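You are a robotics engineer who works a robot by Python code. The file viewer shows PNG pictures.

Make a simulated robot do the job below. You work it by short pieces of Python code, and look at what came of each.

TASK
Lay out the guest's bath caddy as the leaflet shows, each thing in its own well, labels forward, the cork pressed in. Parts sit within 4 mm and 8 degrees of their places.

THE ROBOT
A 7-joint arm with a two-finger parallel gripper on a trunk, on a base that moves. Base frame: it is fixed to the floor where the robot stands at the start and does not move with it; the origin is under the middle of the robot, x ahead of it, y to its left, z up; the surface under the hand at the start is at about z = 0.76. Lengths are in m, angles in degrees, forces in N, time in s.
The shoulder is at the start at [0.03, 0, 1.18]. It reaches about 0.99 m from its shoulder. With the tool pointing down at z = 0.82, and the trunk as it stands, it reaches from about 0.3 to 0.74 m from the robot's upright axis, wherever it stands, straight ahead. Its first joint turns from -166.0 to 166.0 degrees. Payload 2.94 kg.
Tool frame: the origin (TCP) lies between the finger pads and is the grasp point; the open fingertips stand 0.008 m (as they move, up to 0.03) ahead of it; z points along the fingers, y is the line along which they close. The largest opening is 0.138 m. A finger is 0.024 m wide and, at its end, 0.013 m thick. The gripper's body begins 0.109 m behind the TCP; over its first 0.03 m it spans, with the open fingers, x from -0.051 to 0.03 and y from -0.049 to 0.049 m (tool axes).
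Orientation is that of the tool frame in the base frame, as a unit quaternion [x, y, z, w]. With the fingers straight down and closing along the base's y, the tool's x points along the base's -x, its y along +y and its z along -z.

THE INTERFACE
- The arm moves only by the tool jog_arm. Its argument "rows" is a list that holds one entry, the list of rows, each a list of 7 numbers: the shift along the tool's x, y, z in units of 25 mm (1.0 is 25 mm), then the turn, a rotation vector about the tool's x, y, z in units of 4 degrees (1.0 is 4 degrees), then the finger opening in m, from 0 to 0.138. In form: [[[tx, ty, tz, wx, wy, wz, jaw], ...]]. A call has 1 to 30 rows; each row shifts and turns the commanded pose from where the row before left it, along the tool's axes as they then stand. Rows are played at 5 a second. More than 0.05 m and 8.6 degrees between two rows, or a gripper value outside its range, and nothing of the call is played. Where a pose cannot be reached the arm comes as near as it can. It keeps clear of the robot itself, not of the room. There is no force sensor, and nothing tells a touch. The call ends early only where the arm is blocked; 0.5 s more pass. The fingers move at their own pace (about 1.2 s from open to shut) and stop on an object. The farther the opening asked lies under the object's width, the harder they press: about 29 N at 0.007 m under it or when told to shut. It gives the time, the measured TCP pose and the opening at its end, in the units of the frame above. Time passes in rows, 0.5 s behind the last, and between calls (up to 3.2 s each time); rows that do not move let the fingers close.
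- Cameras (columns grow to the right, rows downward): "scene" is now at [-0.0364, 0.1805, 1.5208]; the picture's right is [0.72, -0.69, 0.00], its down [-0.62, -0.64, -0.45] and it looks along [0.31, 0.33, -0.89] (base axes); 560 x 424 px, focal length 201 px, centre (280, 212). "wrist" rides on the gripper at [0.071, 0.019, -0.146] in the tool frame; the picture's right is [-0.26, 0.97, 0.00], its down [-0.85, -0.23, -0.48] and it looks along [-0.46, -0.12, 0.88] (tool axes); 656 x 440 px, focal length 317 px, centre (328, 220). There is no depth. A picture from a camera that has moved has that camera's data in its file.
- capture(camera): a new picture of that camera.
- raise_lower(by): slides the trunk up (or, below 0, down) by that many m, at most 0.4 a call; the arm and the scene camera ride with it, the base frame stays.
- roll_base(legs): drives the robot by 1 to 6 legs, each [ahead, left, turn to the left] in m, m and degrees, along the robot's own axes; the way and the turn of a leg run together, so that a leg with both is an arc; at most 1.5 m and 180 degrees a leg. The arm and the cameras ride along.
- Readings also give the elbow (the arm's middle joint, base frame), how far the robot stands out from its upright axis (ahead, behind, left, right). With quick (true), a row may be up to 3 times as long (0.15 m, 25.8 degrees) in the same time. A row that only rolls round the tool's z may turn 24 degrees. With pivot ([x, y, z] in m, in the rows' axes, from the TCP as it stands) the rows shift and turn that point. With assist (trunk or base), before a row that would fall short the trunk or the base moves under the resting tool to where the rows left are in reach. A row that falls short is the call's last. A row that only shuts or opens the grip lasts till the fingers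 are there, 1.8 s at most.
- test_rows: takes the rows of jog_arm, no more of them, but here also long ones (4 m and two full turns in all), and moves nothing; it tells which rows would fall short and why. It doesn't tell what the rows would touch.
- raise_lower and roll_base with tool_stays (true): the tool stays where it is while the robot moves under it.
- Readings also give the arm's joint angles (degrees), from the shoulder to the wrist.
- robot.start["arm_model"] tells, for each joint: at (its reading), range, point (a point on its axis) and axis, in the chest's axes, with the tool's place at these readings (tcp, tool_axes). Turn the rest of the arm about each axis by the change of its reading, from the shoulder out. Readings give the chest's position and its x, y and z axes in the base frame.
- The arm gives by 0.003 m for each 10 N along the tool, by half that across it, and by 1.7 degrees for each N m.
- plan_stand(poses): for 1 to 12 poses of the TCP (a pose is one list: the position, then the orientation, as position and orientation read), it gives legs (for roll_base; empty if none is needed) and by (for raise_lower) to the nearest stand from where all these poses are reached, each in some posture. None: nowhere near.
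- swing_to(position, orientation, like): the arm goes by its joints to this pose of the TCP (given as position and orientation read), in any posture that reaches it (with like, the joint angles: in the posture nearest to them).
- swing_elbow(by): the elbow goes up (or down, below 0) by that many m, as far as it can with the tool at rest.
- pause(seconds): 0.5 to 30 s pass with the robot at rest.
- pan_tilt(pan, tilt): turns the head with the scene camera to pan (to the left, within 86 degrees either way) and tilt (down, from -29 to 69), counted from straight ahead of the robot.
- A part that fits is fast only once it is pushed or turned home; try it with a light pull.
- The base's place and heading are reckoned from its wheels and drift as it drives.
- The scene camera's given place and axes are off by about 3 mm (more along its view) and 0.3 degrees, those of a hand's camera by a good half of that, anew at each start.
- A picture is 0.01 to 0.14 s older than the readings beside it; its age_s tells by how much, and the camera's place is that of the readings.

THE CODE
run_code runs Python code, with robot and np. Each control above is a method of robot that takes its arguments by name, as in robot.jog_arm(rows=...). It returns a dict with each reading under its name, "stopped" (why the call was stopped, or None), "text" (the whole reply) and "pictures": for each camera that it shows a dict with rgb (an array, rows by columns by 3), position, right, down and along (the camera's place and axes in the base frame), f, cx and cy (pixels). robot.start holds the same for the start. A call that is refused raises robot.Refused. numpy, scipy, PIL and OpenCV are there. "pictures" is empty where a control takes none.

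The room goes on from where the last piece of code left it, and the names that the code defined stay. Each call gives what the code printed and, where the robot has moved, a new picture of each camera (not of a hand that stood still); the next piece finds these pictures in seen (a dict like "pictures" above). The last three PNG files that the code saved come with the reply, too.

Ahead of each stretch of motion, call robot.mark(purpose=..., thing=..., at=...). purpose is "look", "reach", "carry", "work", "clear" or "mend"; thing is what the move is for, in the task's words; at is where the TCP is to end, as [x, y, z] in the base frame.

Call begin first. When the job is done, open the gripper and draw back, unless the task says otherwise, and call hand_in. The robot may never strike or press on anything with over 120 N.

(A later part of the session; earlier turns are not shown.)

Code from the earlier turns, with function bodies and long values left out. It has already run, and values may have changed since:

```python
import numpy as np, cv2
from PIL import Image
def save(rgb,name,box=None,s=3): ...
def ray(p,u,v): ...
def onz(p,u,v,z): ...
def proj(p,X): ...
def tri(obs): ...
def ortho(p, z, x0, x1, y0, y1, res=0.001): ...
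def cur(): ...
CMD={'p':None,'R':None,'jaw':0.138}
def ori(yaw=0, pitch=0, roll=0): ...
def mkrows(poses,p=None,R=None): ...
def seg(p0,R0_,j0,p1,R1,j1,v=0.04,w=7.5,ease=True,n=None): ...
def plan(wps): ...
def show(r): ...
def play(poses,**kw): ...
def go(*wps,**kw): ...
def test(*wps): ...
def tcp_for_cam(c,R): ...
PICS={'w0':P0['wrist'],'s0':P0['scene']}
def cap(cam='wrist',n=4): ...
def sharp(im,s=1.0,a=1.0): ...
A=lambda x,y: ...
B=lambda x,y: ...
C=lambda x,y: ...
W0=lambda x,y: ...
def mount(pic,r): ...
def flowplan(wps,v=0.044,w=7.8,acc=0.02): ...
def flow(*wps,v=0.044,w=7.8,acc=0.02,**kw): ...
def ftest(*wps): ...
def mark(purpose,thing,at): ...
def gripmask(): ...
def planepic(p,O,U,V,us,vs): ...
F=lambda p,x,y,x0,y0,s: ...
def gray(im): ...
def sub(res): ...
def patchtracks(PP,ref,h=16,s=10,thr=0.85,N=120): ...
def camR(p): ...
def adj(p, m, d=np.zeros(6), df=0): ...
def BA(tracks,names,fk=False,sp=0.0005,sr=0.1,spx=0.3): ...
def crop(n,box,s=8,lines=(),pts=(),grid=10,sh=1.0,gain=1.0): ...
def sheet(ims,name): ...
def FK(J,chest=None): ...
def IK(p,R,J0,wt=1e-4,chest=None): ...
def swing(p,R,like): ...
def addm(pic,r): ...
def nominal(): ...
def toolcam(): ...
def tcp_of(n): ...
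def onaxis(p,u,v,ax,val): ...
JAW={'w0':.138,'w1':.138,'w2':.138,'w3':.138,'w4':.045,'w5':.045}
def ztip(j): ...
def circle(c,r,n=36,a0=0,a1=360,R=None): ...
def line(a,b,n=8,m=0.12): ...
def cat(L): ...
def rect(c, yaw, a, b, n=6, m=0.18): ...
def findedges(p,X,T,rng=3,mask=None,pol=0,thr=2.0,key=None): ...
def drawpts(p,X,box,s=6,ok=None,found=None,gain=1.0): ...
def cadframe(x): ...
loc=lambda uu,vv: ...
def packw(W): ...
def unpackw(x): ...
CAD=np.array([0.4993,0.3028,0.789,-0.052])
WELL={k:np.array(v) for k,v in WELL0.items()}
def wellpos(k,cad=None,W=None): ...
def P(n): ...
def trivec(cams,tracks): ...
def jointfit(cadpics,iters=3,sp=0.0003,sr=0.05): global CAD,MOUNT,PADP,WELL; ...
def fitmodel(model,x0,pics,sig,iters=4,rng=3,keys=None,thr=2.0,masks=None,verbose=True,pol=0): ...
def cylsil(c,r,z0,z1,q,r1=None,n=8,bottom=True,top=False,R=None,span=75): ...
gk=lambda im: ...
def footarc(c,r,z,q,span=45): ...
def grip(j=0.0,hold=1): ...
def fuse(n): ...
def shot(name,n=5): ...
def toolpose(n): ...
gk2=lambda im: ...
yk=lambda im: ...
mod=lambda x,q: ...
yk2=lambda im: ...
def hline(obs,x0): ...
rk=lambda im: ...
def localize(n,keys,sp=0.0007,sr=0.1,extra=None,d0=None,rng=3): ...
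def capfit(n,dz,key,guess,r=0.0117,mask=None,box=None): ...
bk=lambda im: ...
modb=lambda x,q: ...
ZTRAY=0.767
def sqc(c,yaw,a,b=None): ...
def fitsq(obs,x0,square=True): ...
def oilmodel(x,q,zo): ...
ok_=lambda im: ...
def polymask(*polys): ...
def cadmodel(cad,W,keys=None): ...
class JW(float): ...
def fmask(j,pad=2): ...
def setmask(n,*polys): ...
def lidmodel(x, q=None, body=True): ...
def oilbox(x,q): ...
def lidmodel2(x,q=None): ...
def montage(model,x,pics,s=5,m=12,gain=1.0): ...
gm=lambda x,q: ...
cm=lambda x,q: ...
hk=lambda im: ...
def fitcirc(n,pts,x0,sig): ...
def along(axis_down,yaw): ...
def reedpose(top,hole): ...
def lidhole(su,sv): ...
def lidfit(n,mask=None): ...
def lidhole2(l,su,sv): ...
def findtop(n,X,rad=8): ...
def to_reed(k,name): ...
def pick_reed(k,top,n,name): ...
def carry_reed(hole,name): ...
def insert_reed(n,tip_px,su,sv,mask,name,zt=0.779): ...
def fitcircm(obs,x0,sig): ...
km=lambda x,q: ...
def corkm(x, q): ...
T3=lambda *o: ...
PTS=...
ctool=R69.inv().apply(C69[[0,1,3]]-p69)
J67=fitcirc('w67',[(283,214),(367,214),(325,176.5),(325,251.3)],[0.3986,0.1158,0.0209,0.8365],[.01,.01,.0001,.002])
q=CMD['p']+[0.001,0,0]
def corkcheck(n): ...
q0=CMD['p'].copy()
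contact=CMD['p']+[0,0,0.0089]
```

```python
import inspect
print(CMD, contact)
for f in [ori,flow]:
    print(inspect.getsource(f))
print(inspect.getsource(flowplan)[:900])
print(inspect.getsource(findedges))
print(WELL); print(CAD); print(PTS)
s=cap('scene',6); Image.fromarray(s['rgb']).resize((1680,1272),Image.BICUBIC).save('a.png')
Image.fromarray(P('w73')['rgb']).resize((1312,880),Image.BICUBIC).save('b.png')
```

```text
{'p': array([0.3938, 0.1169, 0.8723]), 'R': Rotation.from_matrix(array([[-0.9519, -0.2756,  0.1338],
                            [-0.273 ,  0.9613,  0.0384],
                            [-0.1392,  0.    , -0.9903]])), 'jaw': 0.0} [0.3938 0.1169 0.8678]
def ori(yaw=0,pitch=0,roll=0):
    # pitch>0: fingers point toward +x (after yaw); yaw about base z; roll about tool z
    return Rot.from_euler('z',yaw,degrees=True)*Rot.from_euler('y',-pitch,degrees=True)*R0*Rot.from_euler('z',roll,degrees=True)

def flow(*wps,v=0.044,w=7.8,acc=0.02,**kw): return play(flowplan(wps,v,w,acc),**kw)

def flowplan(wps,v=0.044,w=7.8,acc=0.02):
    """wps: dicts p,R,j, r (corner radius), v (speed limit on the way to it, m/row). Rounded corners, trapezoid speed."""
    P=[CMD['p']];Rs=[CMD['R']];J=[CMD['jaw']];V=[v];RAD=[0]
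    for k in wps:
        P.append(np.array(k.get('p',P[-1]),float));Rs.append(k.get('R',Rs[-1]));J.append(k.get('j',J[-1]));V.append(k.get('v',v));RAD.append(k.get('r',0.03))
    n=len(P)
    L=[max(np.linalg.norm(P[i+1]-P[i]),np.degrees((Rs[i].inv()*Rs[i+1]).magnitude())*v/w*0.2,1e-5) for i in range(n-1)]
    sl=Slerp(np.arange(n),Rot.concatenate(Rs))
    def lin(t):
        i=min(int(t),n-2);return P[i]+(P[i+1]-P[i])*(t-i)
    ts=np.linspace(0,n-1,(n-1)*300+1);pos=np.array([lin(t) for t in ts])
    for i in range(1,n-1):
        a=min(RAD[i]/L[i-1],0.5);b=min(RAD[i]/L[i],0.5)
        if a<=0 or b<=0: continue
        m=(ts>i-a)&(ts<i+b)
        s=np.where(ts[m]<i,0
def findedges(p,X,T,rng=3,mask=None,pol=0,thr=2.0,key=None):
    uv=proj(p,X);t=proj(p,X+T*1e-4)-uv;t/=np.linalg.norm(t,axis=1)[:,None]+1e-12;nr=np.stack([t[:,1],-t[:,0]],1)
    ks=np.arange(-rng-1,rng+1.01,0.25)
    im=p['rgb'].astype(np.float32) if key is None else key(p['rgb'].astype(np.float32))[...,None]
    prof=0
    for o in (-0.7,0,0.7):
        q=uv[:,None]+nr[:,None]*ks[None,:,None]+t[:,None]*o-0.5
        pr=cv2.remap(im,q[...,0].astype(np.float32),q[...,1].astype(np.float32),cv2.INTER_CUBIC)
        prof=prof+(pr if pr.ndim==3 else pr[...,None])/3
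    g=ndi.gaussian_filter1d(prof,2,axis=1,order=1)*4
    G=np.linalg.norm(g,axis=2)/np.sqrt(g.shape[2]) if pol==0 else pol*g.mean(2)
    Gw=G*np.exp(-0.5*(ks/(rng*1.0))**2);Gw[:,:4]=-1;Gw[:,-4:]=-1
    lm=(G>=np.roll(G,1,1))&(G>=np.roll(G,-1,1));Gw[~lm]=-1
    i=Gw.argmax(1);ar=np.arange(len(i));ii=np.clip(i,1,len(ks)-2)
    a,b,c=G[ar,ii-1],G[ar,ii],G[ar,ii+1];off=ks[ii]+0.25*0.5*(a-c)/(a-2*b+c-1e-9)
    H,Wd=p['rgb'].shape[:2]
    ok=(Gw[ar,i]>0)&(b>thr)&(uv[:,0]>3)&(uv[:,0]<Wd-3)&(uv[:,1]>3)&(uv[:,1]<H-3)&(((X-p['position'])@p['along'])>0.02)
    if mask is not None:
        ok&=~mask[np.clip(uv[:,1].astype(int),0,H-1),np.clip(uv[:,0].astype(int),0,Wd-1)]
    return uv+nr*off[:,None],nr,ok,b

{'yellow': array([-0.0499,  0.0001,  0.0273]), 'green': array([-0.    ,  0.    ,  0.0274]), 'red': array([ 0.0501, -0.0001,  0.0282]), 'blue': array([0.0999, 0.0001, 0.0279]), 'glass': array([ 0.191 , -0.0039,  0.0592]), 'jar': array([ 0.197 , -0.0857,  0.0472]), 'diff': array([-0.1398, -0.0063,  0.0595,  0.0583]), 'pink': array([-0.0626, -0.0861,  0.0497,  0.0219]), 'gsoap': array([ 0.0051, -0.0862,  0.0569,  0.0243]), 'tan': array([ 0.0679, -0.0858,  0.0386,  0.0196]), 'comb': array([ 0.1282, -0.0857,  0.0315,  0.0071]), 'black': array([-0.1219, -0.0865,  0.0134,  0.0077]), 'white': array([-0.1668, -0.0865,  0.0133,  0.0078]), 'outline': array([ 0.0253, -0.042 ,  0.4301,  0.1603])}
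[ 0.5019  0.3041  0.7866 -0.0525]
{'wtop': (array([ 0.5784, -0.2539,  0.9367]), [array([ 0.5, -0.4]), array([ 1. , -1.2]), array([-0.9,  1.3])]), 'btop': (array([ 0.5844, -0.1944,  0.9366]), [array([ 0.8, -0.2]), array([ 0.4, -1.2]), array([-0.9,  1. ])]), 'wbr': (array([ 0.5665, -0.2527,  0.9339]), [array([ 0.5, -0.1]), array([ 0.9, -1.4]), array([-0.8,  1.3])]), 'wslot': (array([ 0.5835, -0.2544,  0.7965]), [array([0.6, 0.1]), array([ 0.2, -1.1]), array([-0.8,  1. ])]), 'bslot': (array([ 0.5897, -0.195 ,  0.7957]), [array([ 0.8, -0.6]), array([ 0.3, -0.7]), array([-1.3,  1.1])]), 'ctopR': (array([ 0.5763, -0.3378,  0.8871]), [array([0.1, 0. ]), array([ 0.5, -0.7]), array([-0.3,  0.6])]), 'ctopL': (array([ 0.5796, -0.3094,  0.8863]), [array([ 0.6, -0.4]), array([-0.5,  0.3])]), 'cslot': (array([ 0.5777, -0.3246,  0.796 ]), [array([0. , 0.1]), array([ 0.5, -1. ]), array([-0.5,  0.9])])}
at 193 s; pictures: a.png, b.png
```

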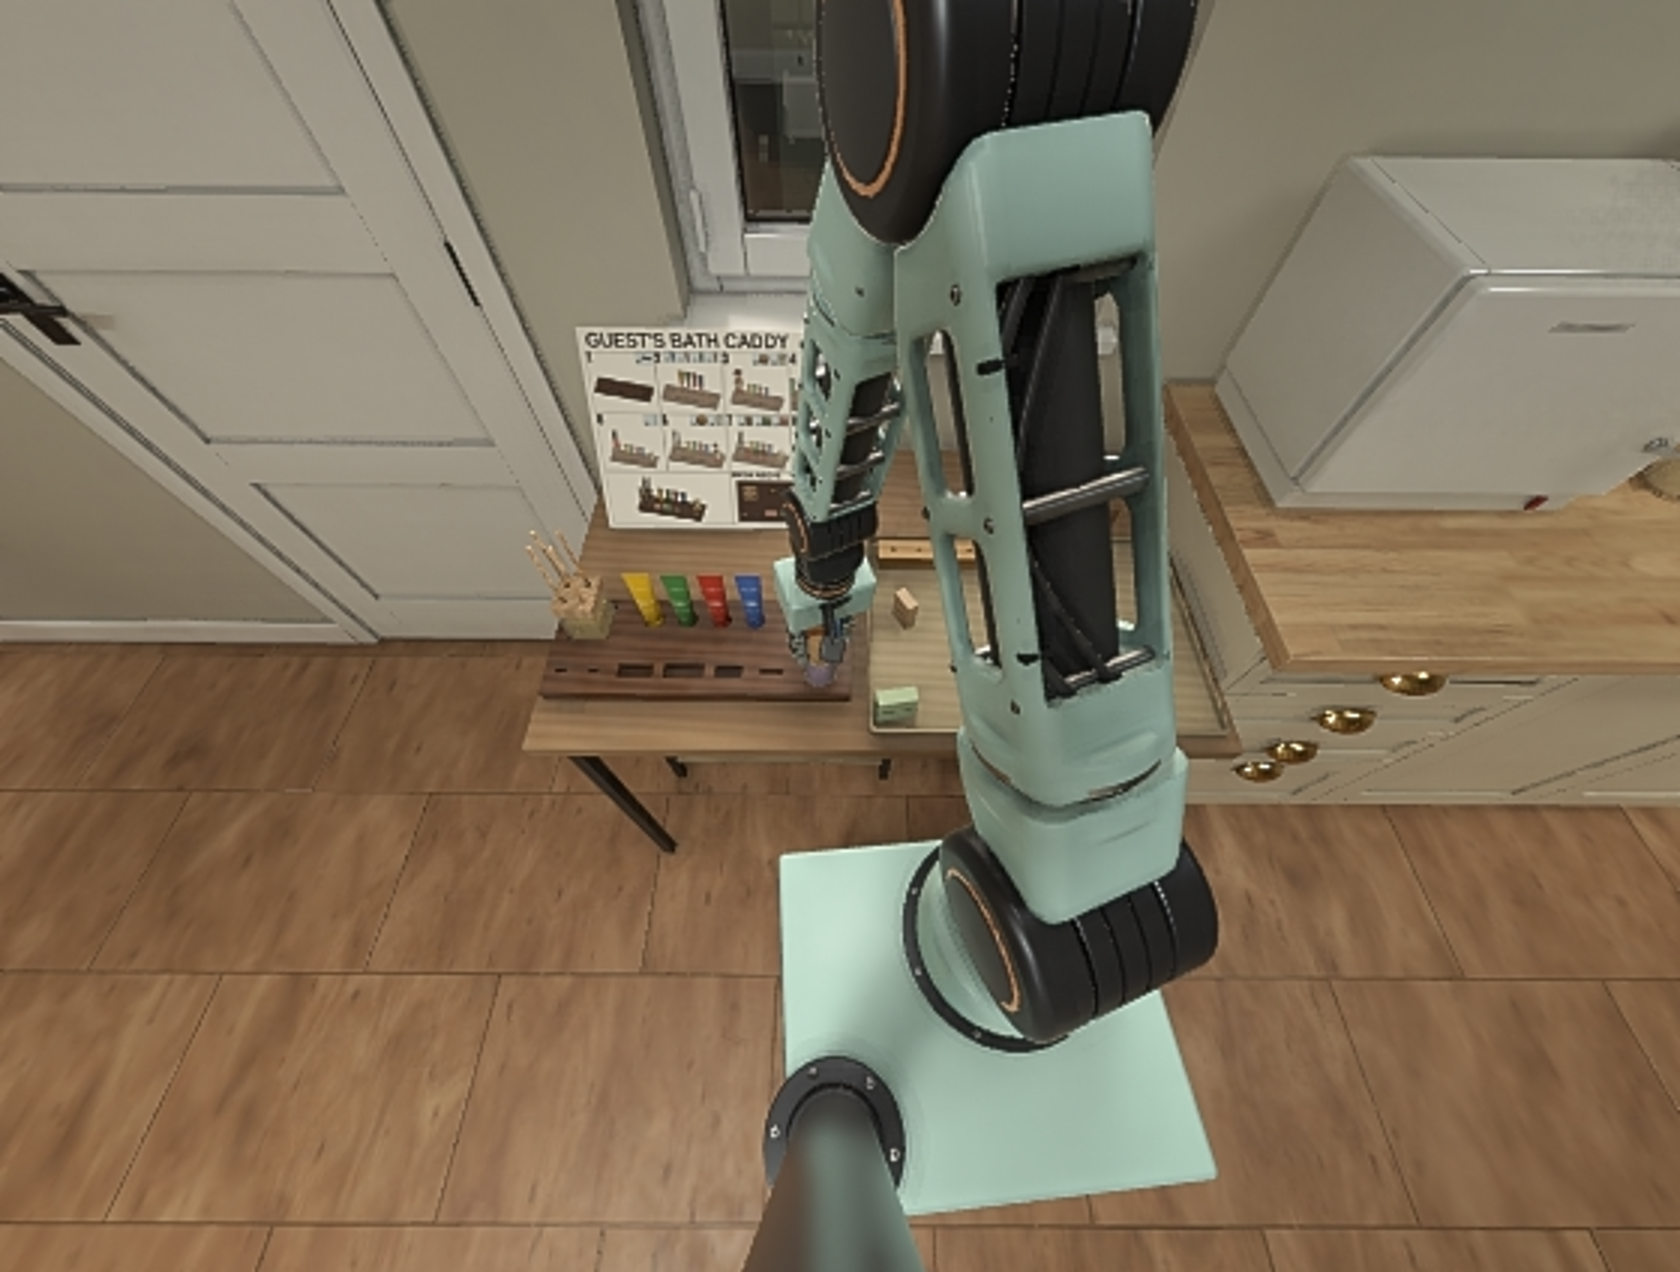

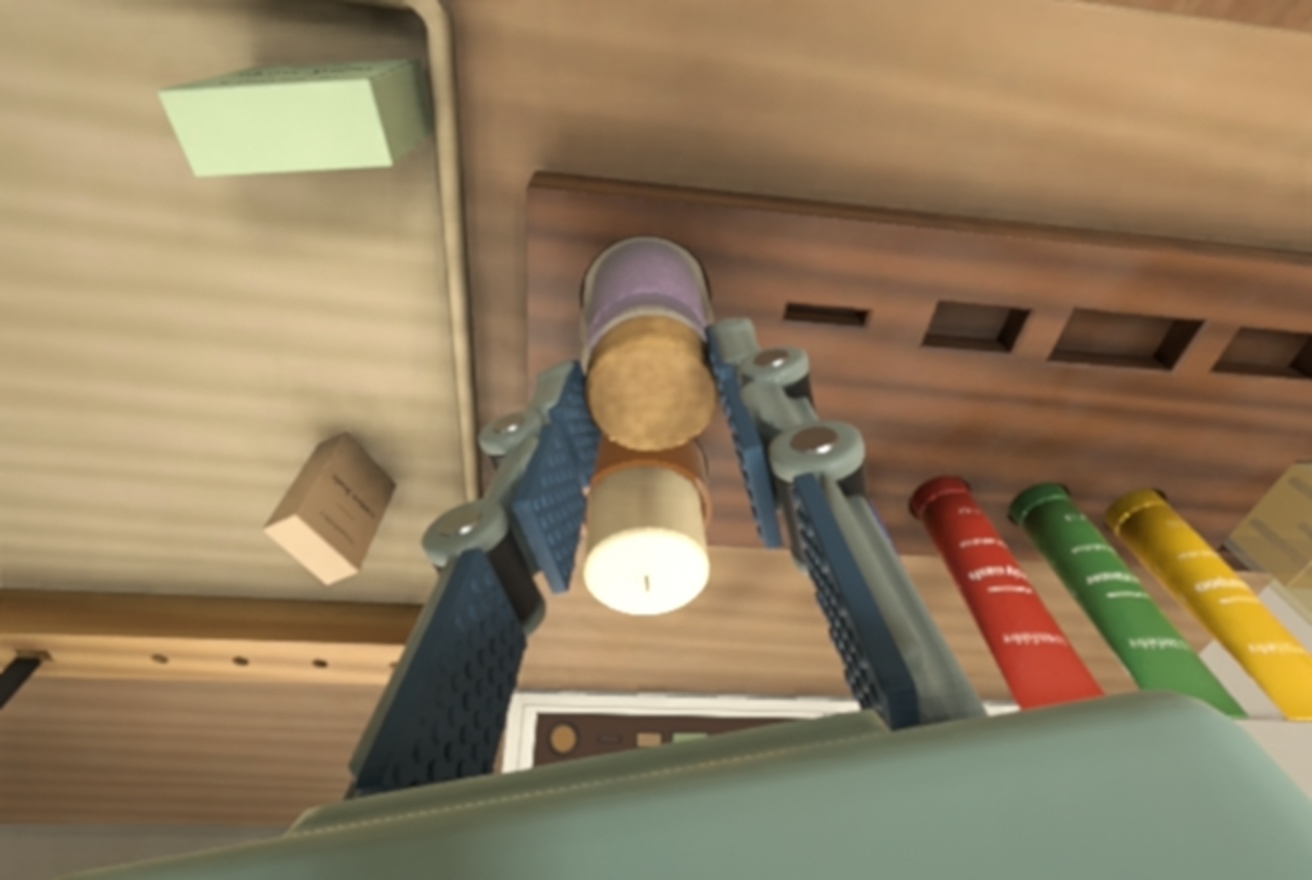

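```python
def vis(X,names=None,m=25):
    out=[]
    for n in PICS:
        if n[0]!='w': continue
        q=P(n);X=np.asarray(X);z=(X-q['position'])@q['along']
        if z<0.05: continue
        u,v=proj(q,X)
        if m<u<656-m and m<v<440-m and not fmask(JAW[n],1)[int(v),int(u)]:
            out.append((n,round(float(u)),round(float(v)),round(float(z),2),np.round(q['position'],2).tolist()))
    return out
for k,X in dict(g=(0.335,0.02,0.80),t=(0.485,-0.02,0.79),p=(0.345,-0.275,0.79)).items():
    print(k)
    for o in vis(X): print('  ',o)
```

```text
g
   ('w0', 156, 175, 0.47, [0.25, 0.31, 1.24])
   ('w18', 97, 64, 0.25, [0.42, -0.14, 1.08])
   ('w19', 65, 76, 0.22, [0.42, -0.14, 1.04])
   ('w65', 148, 133, 0.2, [0.33, 0.14, 1.0])
   ('w66', 126, 143, 0.18, [0.33, 0.14, 0.98])
   ('w67', 126, 145, 0.18, [0.33, 0.14, 0.98])
   ('w70', 166, 55, 0.19, [0.3, 0.11, 1.02])
   ('w71', 156, 57, 0.18, [0.3, 0.11, 1.0])
   ('w72', 153, 57, 0.18, [0.3, 0.11, 1.0])
   ('w73', 159, 56, 0.18, [0.3, 0.11, 1.01])
t
   ('w5', 399, 32, 0.37, [0.53, -0.09, 1.22])
   ('w34', 540, 155, 0.21, [0.38, -0.13, 0.99])
   ('w35', 579, 171, 0.18, [0.38, -0.13, 0.96])
   ('w36', 158, 245, 0.23, [0.41, 0.14, 0.99])
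   ('w37', 138, 260, 0.21, [0.41, 0.14, 0.97])
   ('w38', 138, 262, 0.21, [0.41, 0.14, 0.96])
   ('w41', 182, 215, 0.28, [0.41, 0.14, 1.04])
   ('w42', 161, 235, 0.24, [0.41, 0.14, 1.0])
   ('w43', 161, 235, 0.24, [0.41, 0.14, 1.0])
   ('w51', 31, 200, 0.46, [0.45, 0.45, 1.22])
   ('w55', 27, 221, 0.48, [0.43, 0.48, 1.21])
   ('w59', 43, 216, 0.48, [0.43, 0.45, 1.21])
   ('w60', 35, 222, 0.46, [0.42, 0.46, 1.2])
   ('w63', 390, 226, 0.26, [0.35, -0.03, 1.02])
   ('w70', 172, 237, 0.29, [0.3, 0.11, 1.02])
   ('w71', 165, 247, 0.27, [0.3, 0.11, 1.0])
   ('w72', 164, 247, 0.27, [0.3, 0.11, 1.0])
   ('w73', 167, 245, 0.28, [0.3, 0.11, 1.01])
p
   ('w16', 337, 350, 0.67, [0.53, 0.38, 1.04])
   ('w17', 340, 361, 0.65, [0.53, 0.38, 1.01])
   ('w19', 432, 214, 0.28, [0.42, -0.14, 1.04])
   ('w34', 77, 85, 0.19, [0.38, -0.13, 0.99])
   ('w35', 27, 90, 0.16, [0.38, -0.13, 0.96])
   ('w39', 381, 26, 0.2, [0.35, -0.31, 1.03])
at 193 s; pictures: none, as the robot has not moved
```

```python
def around(n,X,h=60,s=4,**kw):
    u,v=proj(P(n),np.asarray(X));u=int(np.clip(u,h,656-h));v=int(np.clip(v,h,440-h))
    return crop(n,(u-h,v-h,u+h,v+h),s,**kw)
def stack(rows,name):
    H=sum(max(i.height for i in r)+6 for r in rows);Wd=max(sum(i.width+6 for i in r) for r in rows);o=Image.new('RGB',(Wd,H));y=0
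    for r in rows:
        x=0
        for i in r: o.paste(i,(x,y));x+=i.width+6
        y+=max(i.height for i in r)+6
    o.save(name)
G=(0.335,0.02,0.79);Tn=(0.485,-0.02,0.785);Pk=(0.345,-0.275,0.785)
stack([[around(n,G,80,4,grid=20) for n in ('w18','w19','w65')],[around(n,G,80,4,grid=20) for n in ('w70','w73','w41')]],'a.png')
stack([[around(n,Tn,53,6,grid=20) for n in ('w34','w35','w36')],[around(n,Tn,53,6,grid=20) for n in ('w63','w73','w42')]],'b.png')
stack([[around(n,Pk,80,4,grid=20) for n in ('w19','w34','w35')],[around(n,Pk,80,4,grid=20) for n in ('w39','w40','w18')]],'c.png')
```

```text
at 193 s; pictures: a.png, b.png, c.png
```

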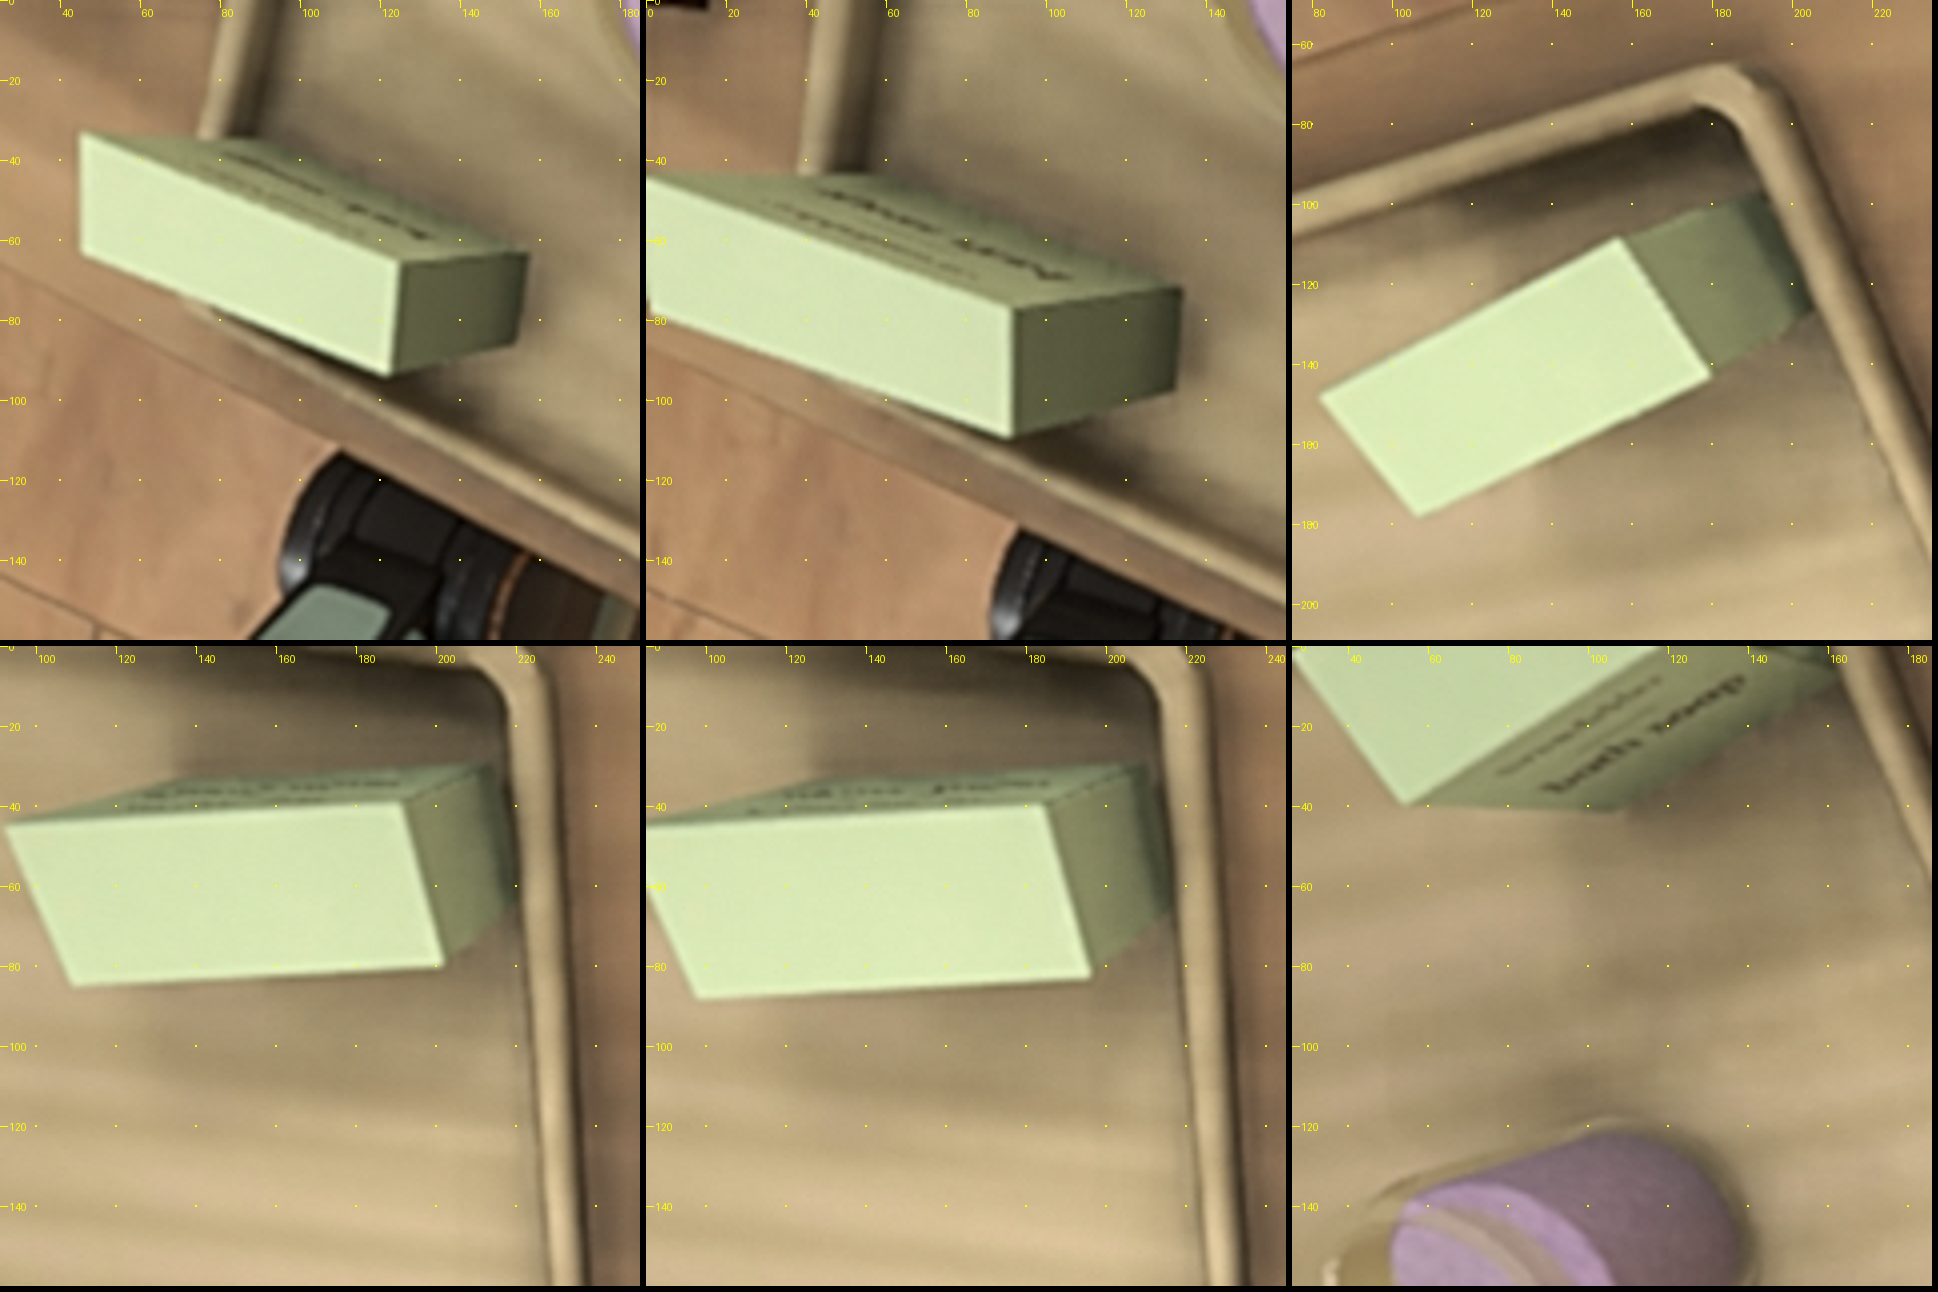

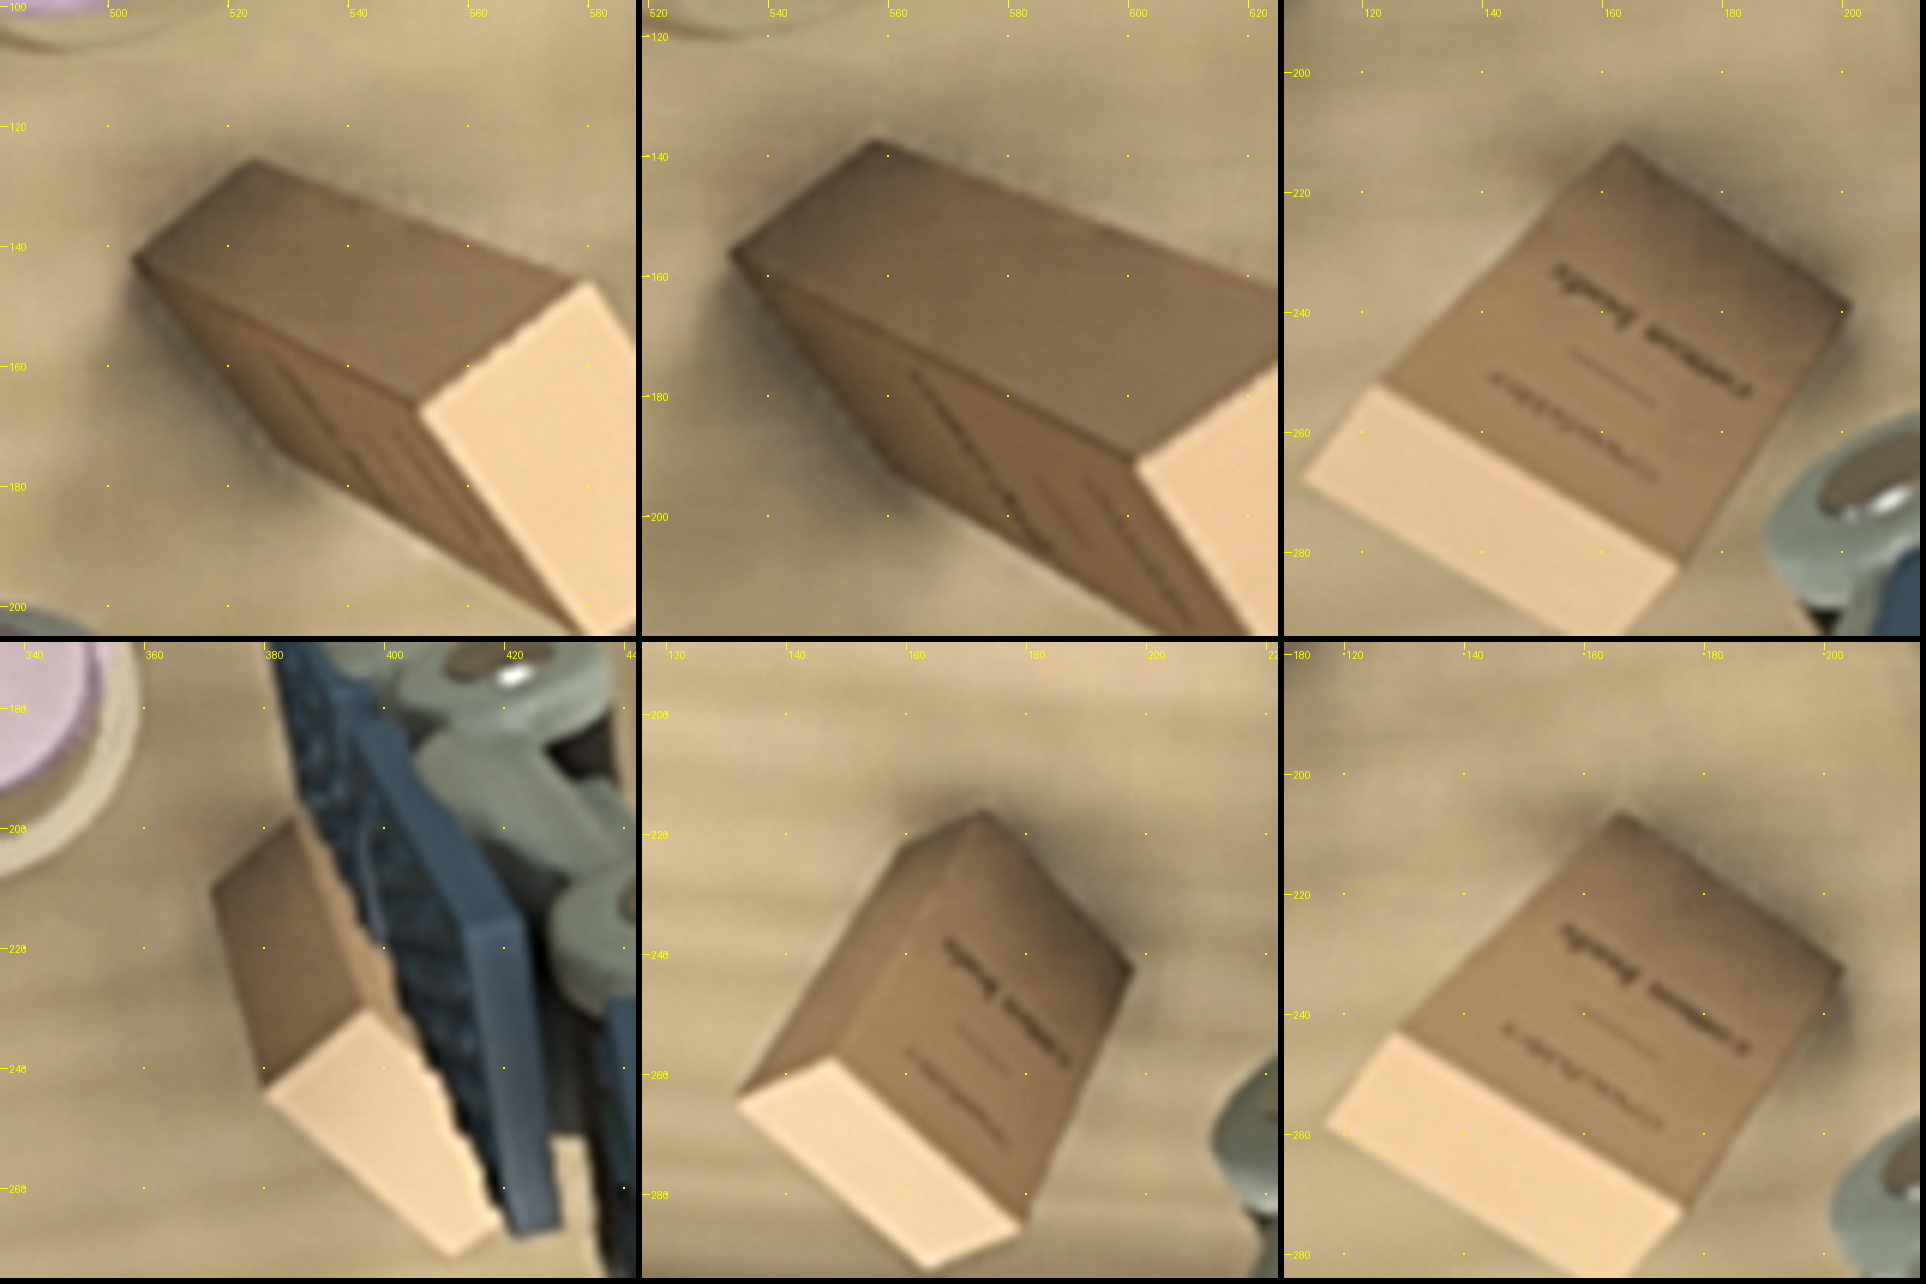

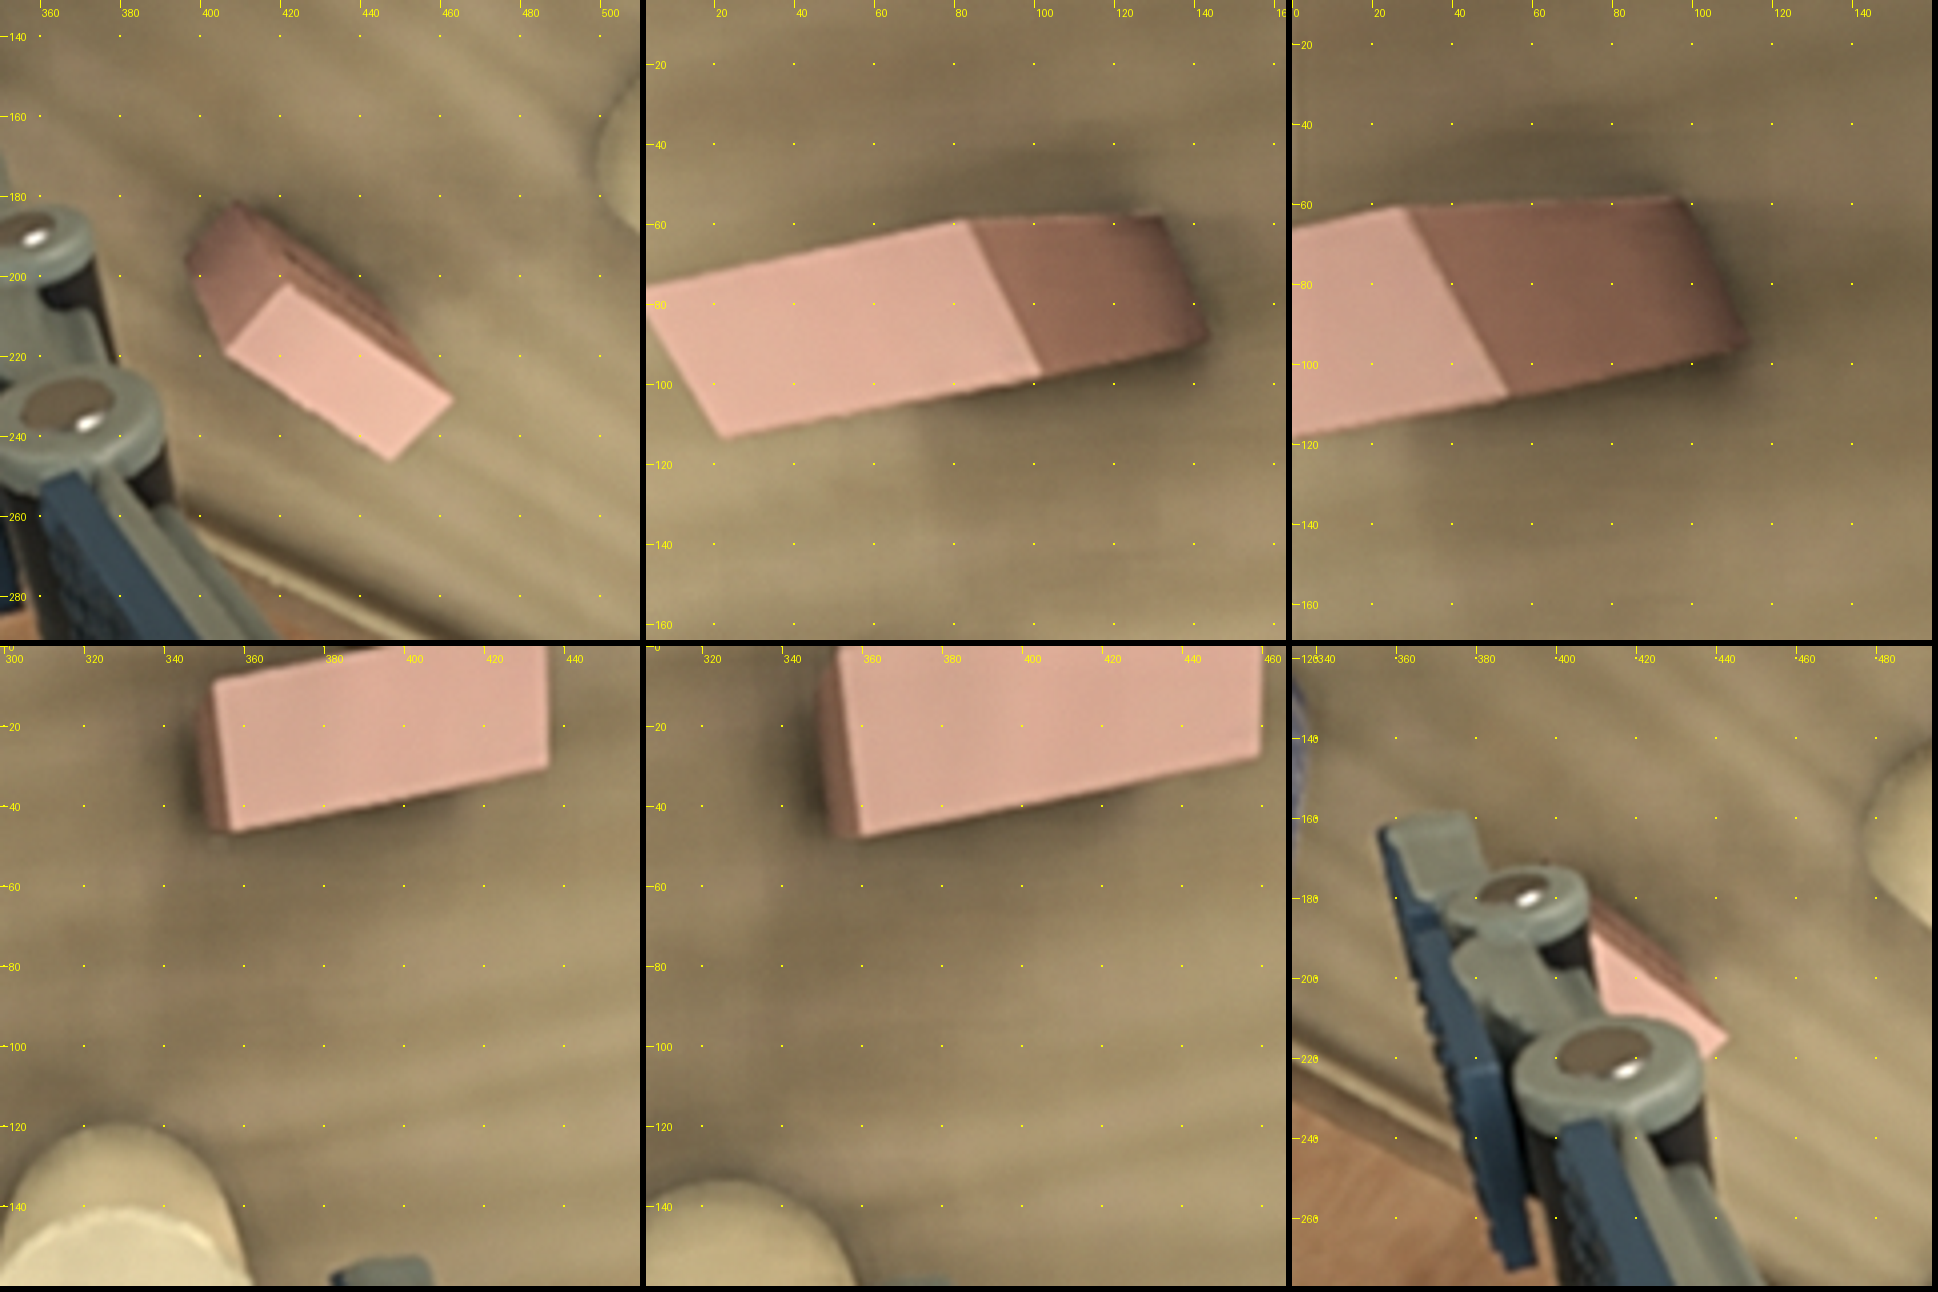

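```python
SO={}
SO['g']=fitsq({'w18':[(45,32.7),(125,65),(122.5,94),(45,63)],'w19':[(92,77),(91.5,109.3)],'w65':[(81.5,148),(157,108),(180,143),(106.5,178)],'w70':[(92,45),(191.5,38.7),(202,79.7),(109,85)],'w41':[(53.7,39.6)]},[0.335,0.02,0.81,5,0.053,0.021],False)
SO['t']=fitsq({'w34':[(580,145.5),(551.5,167)],'w35':[(601,191.5)],'w36':[(122.5,251.5),(109.5,267.7),(173,282.7)],'w63':[(397,230),(380,244.7),(411.5,271.5)],'w73':[(147.7,257),(131.5,265),(163.5,292.7),(179.7,285.5)],'w42':[(128.5,243),(116.5,258.3),(176.7,273)]},[0.485,-0.02,0.81,-55,0.035,0.016],False)
SO['p']=fitsq({'w19':[(422,201.7),(406,219),(447.5,246.3),(463.5,230.7)],'w34':[(83.3,59),(102,97.5),(22,113.6)],'w35':[(28.5,60.5),(54,108)],'w39':[(352,8.5),(357,46.3),(436.2,29.7)],'w40':[(360,47.3),(459.5,27.3)]},[0.345,-0.275,0.81,0,0.046,0.018],False)
def boxlines(x,z0=ZTRAY):
    T=sqc(x[:3],x[3],x[4],x[5]);B=T.copy();B[:,2]=z0
    return [np.vstack([T,T[:1]]),np.vstack([B,B[:1]])]+[np.array([T[i],B[i]]) for i in range(4)]
stack([[around(n,G,80,4,grid=0,lines=boxlines(SO['g'])) for n in ('w18','w65','w73')],[around(n,Tn,53,6,grid=0,lines=boxlines(SO['t'])) for n in ('w34','w73','w42')]],'a.png')
stack([[around(n,Pk,80,4,grid=0,lines=boxlines(SO['p'])) for n in ('w19','w34','w39')]],'b.png')
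print([k for k in PICS if k[0]!='w'])
```

```text
[0.3366 0.0174 0.8186 3.8142 0.0538 0.0209] rms px 0.72
[  0.4898  -0.0169   0.823  -63.4663   0.0351   0.0169] rms px 1.02
[  0.3456  -0.2703   0.8141 -10.9174   0.0468   0.0185] rms px 1.02
['s0', 's1', 's2', 's3', 's4', 's5']
at 193 s; pictures: a.png, b.png
```

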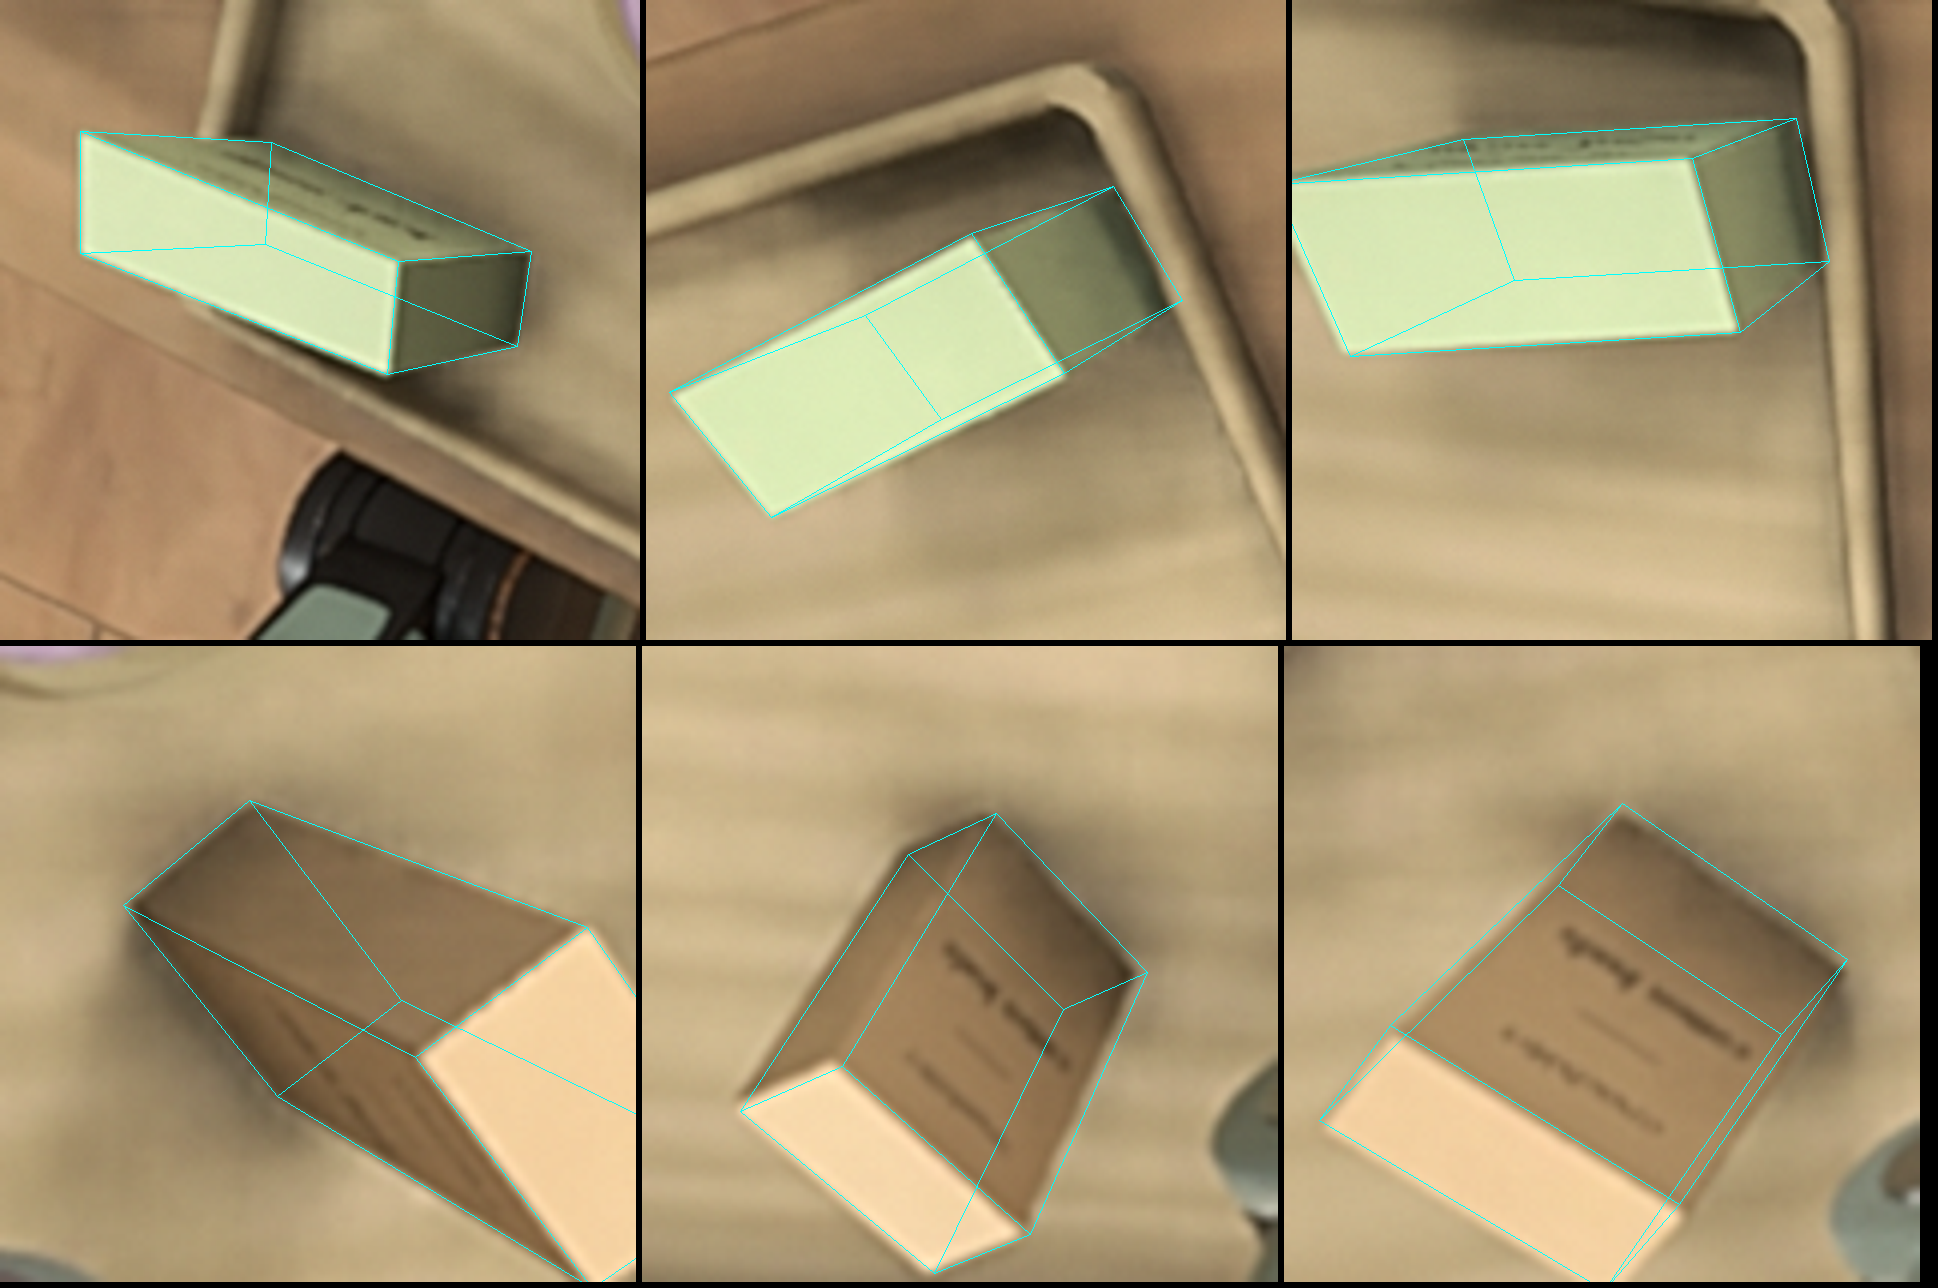

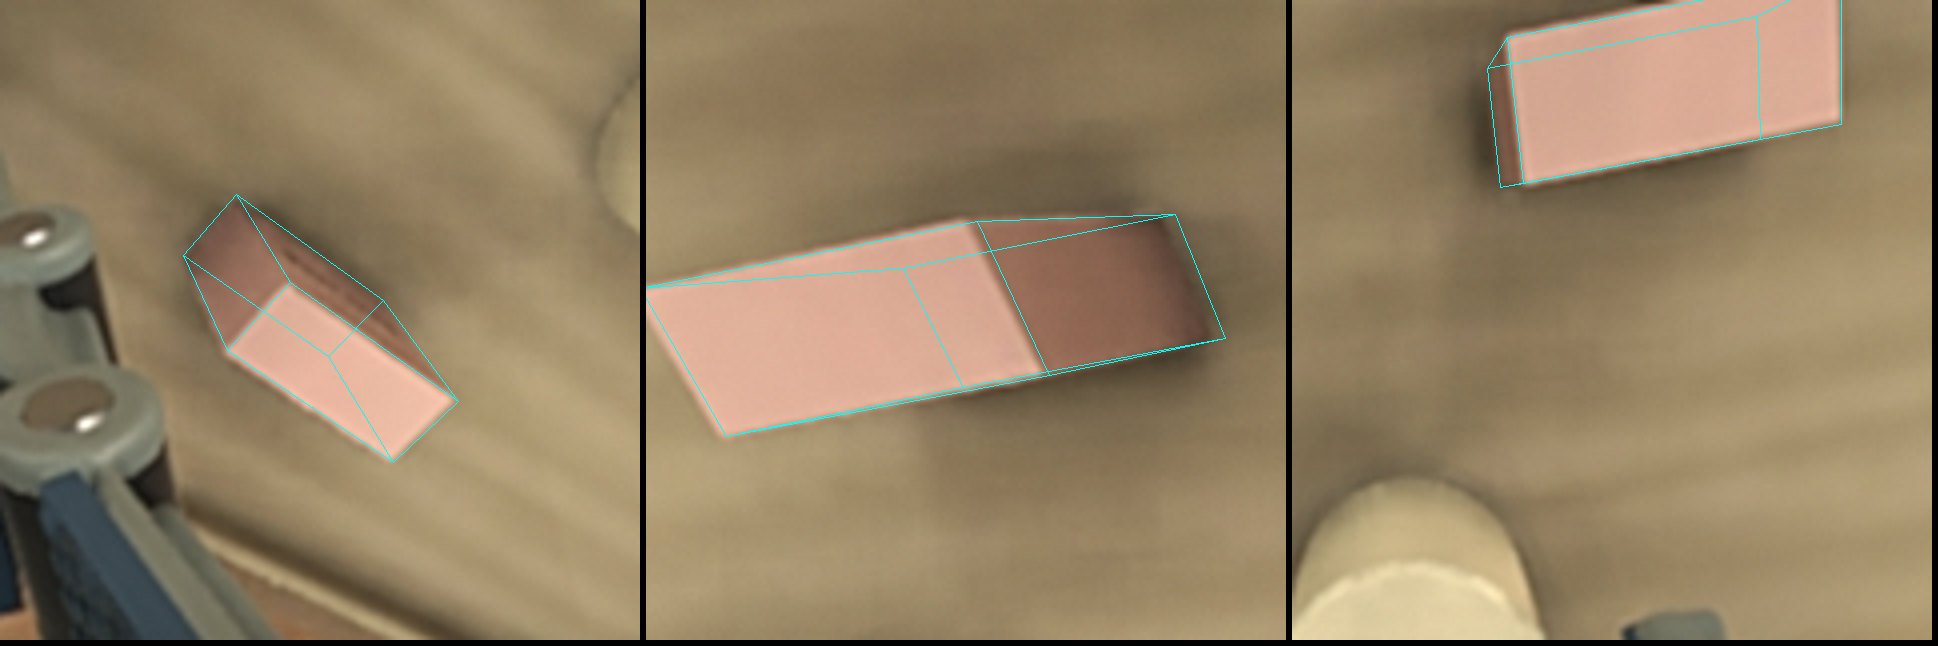

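```python
mark('work','cork',contact)
flow(dict(p=contact-np.array([0,0,0.0003]),v=0.004))
mark('clear','cork',[0.392,0.116,0.897])
grip(0.053)
g=SO['g'];Rg=ori(g[3]+90)
pre=np.array([g[0]-0.001,g[1]+0.0015,0.860])
w=[dict(p=contact+np.array([-0.003,-0.001,0.03]),r=0.012,v=0.02),dict(p=[0.352,0.045,0.897],R=ori(70,2),j=0.046,r=0.03),dict(p=pre,R=Rg)]
rt=ftest(*w)
if 'every row is in reach' in rt['text']:
    ps=flowplan(w)
    k=next(i for i,q in enumerate(ps) if q[0][2]>0.89)
    mark('reach','green soap',[g[0],g[1],0.819])
    play(ps)
    shot('w74')
    print(toolpose('w74')[0]-CMD['p'])
    sheet([crop('w74',(0,0,656,440),2,lines=boxlines(g),grid=0)],'a.png')
```

```text
t 194.0 p [0.3944, 0.1144, 0.8661] q [-0.142, 0.987, 0.012, 0.07] open 0.0377 J [-16.3, 32.1, 1.3, 132.8, -4.9, 7.0, 6.0] stopped None chest [0.0005, -0.0, 1.1793] base [-0.0003, 0.0011, -0.0]
err mm [ 0.6 -2.5 -1.4] deg [ 0.25 -0.08  0.39]
t 194.6 p [0.3946, 0.1145, 0.8663] q [-0.142, 0.987, 0.012, 0.07] open 0.0526 J [-16.3, 32.1, 1.3, 132.8, -4.9, 7.1, 6.0] stopped None chest [0.0005, -0.0, 1.1793] base [-0.0003, 0.0011, -0.0]
err mm [ 0.8 -2.4 -1.2] deg [ 0.25 -0.08  0.39]
14 rows: every row is in reach
t 197.8 p [0.3372, 0.0174, 0.859] q [0.732, -0.681, -0.002, 0.001] open 0.0458 J [11.6, 32.1, 15.8, 139.0, -39.2, 13.1, -53.8] stopped None chest [0.0004, -0.0001, 1.1793] base [-0.0003, 0.0011, -0.0]
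err mm [ 1.6 -1.5 -1. ] deg [0.07 0.25 0.32]
w74 cam-derived tcp [0.3363 0.0159 0.8604] minus cmd [ 0.8 -3.   0.4] [0.09 0.28 0.43]
[ 0.0007 -0.0014 -0.0002]
at 198 s; pictures: scene, wrist, a.png
```

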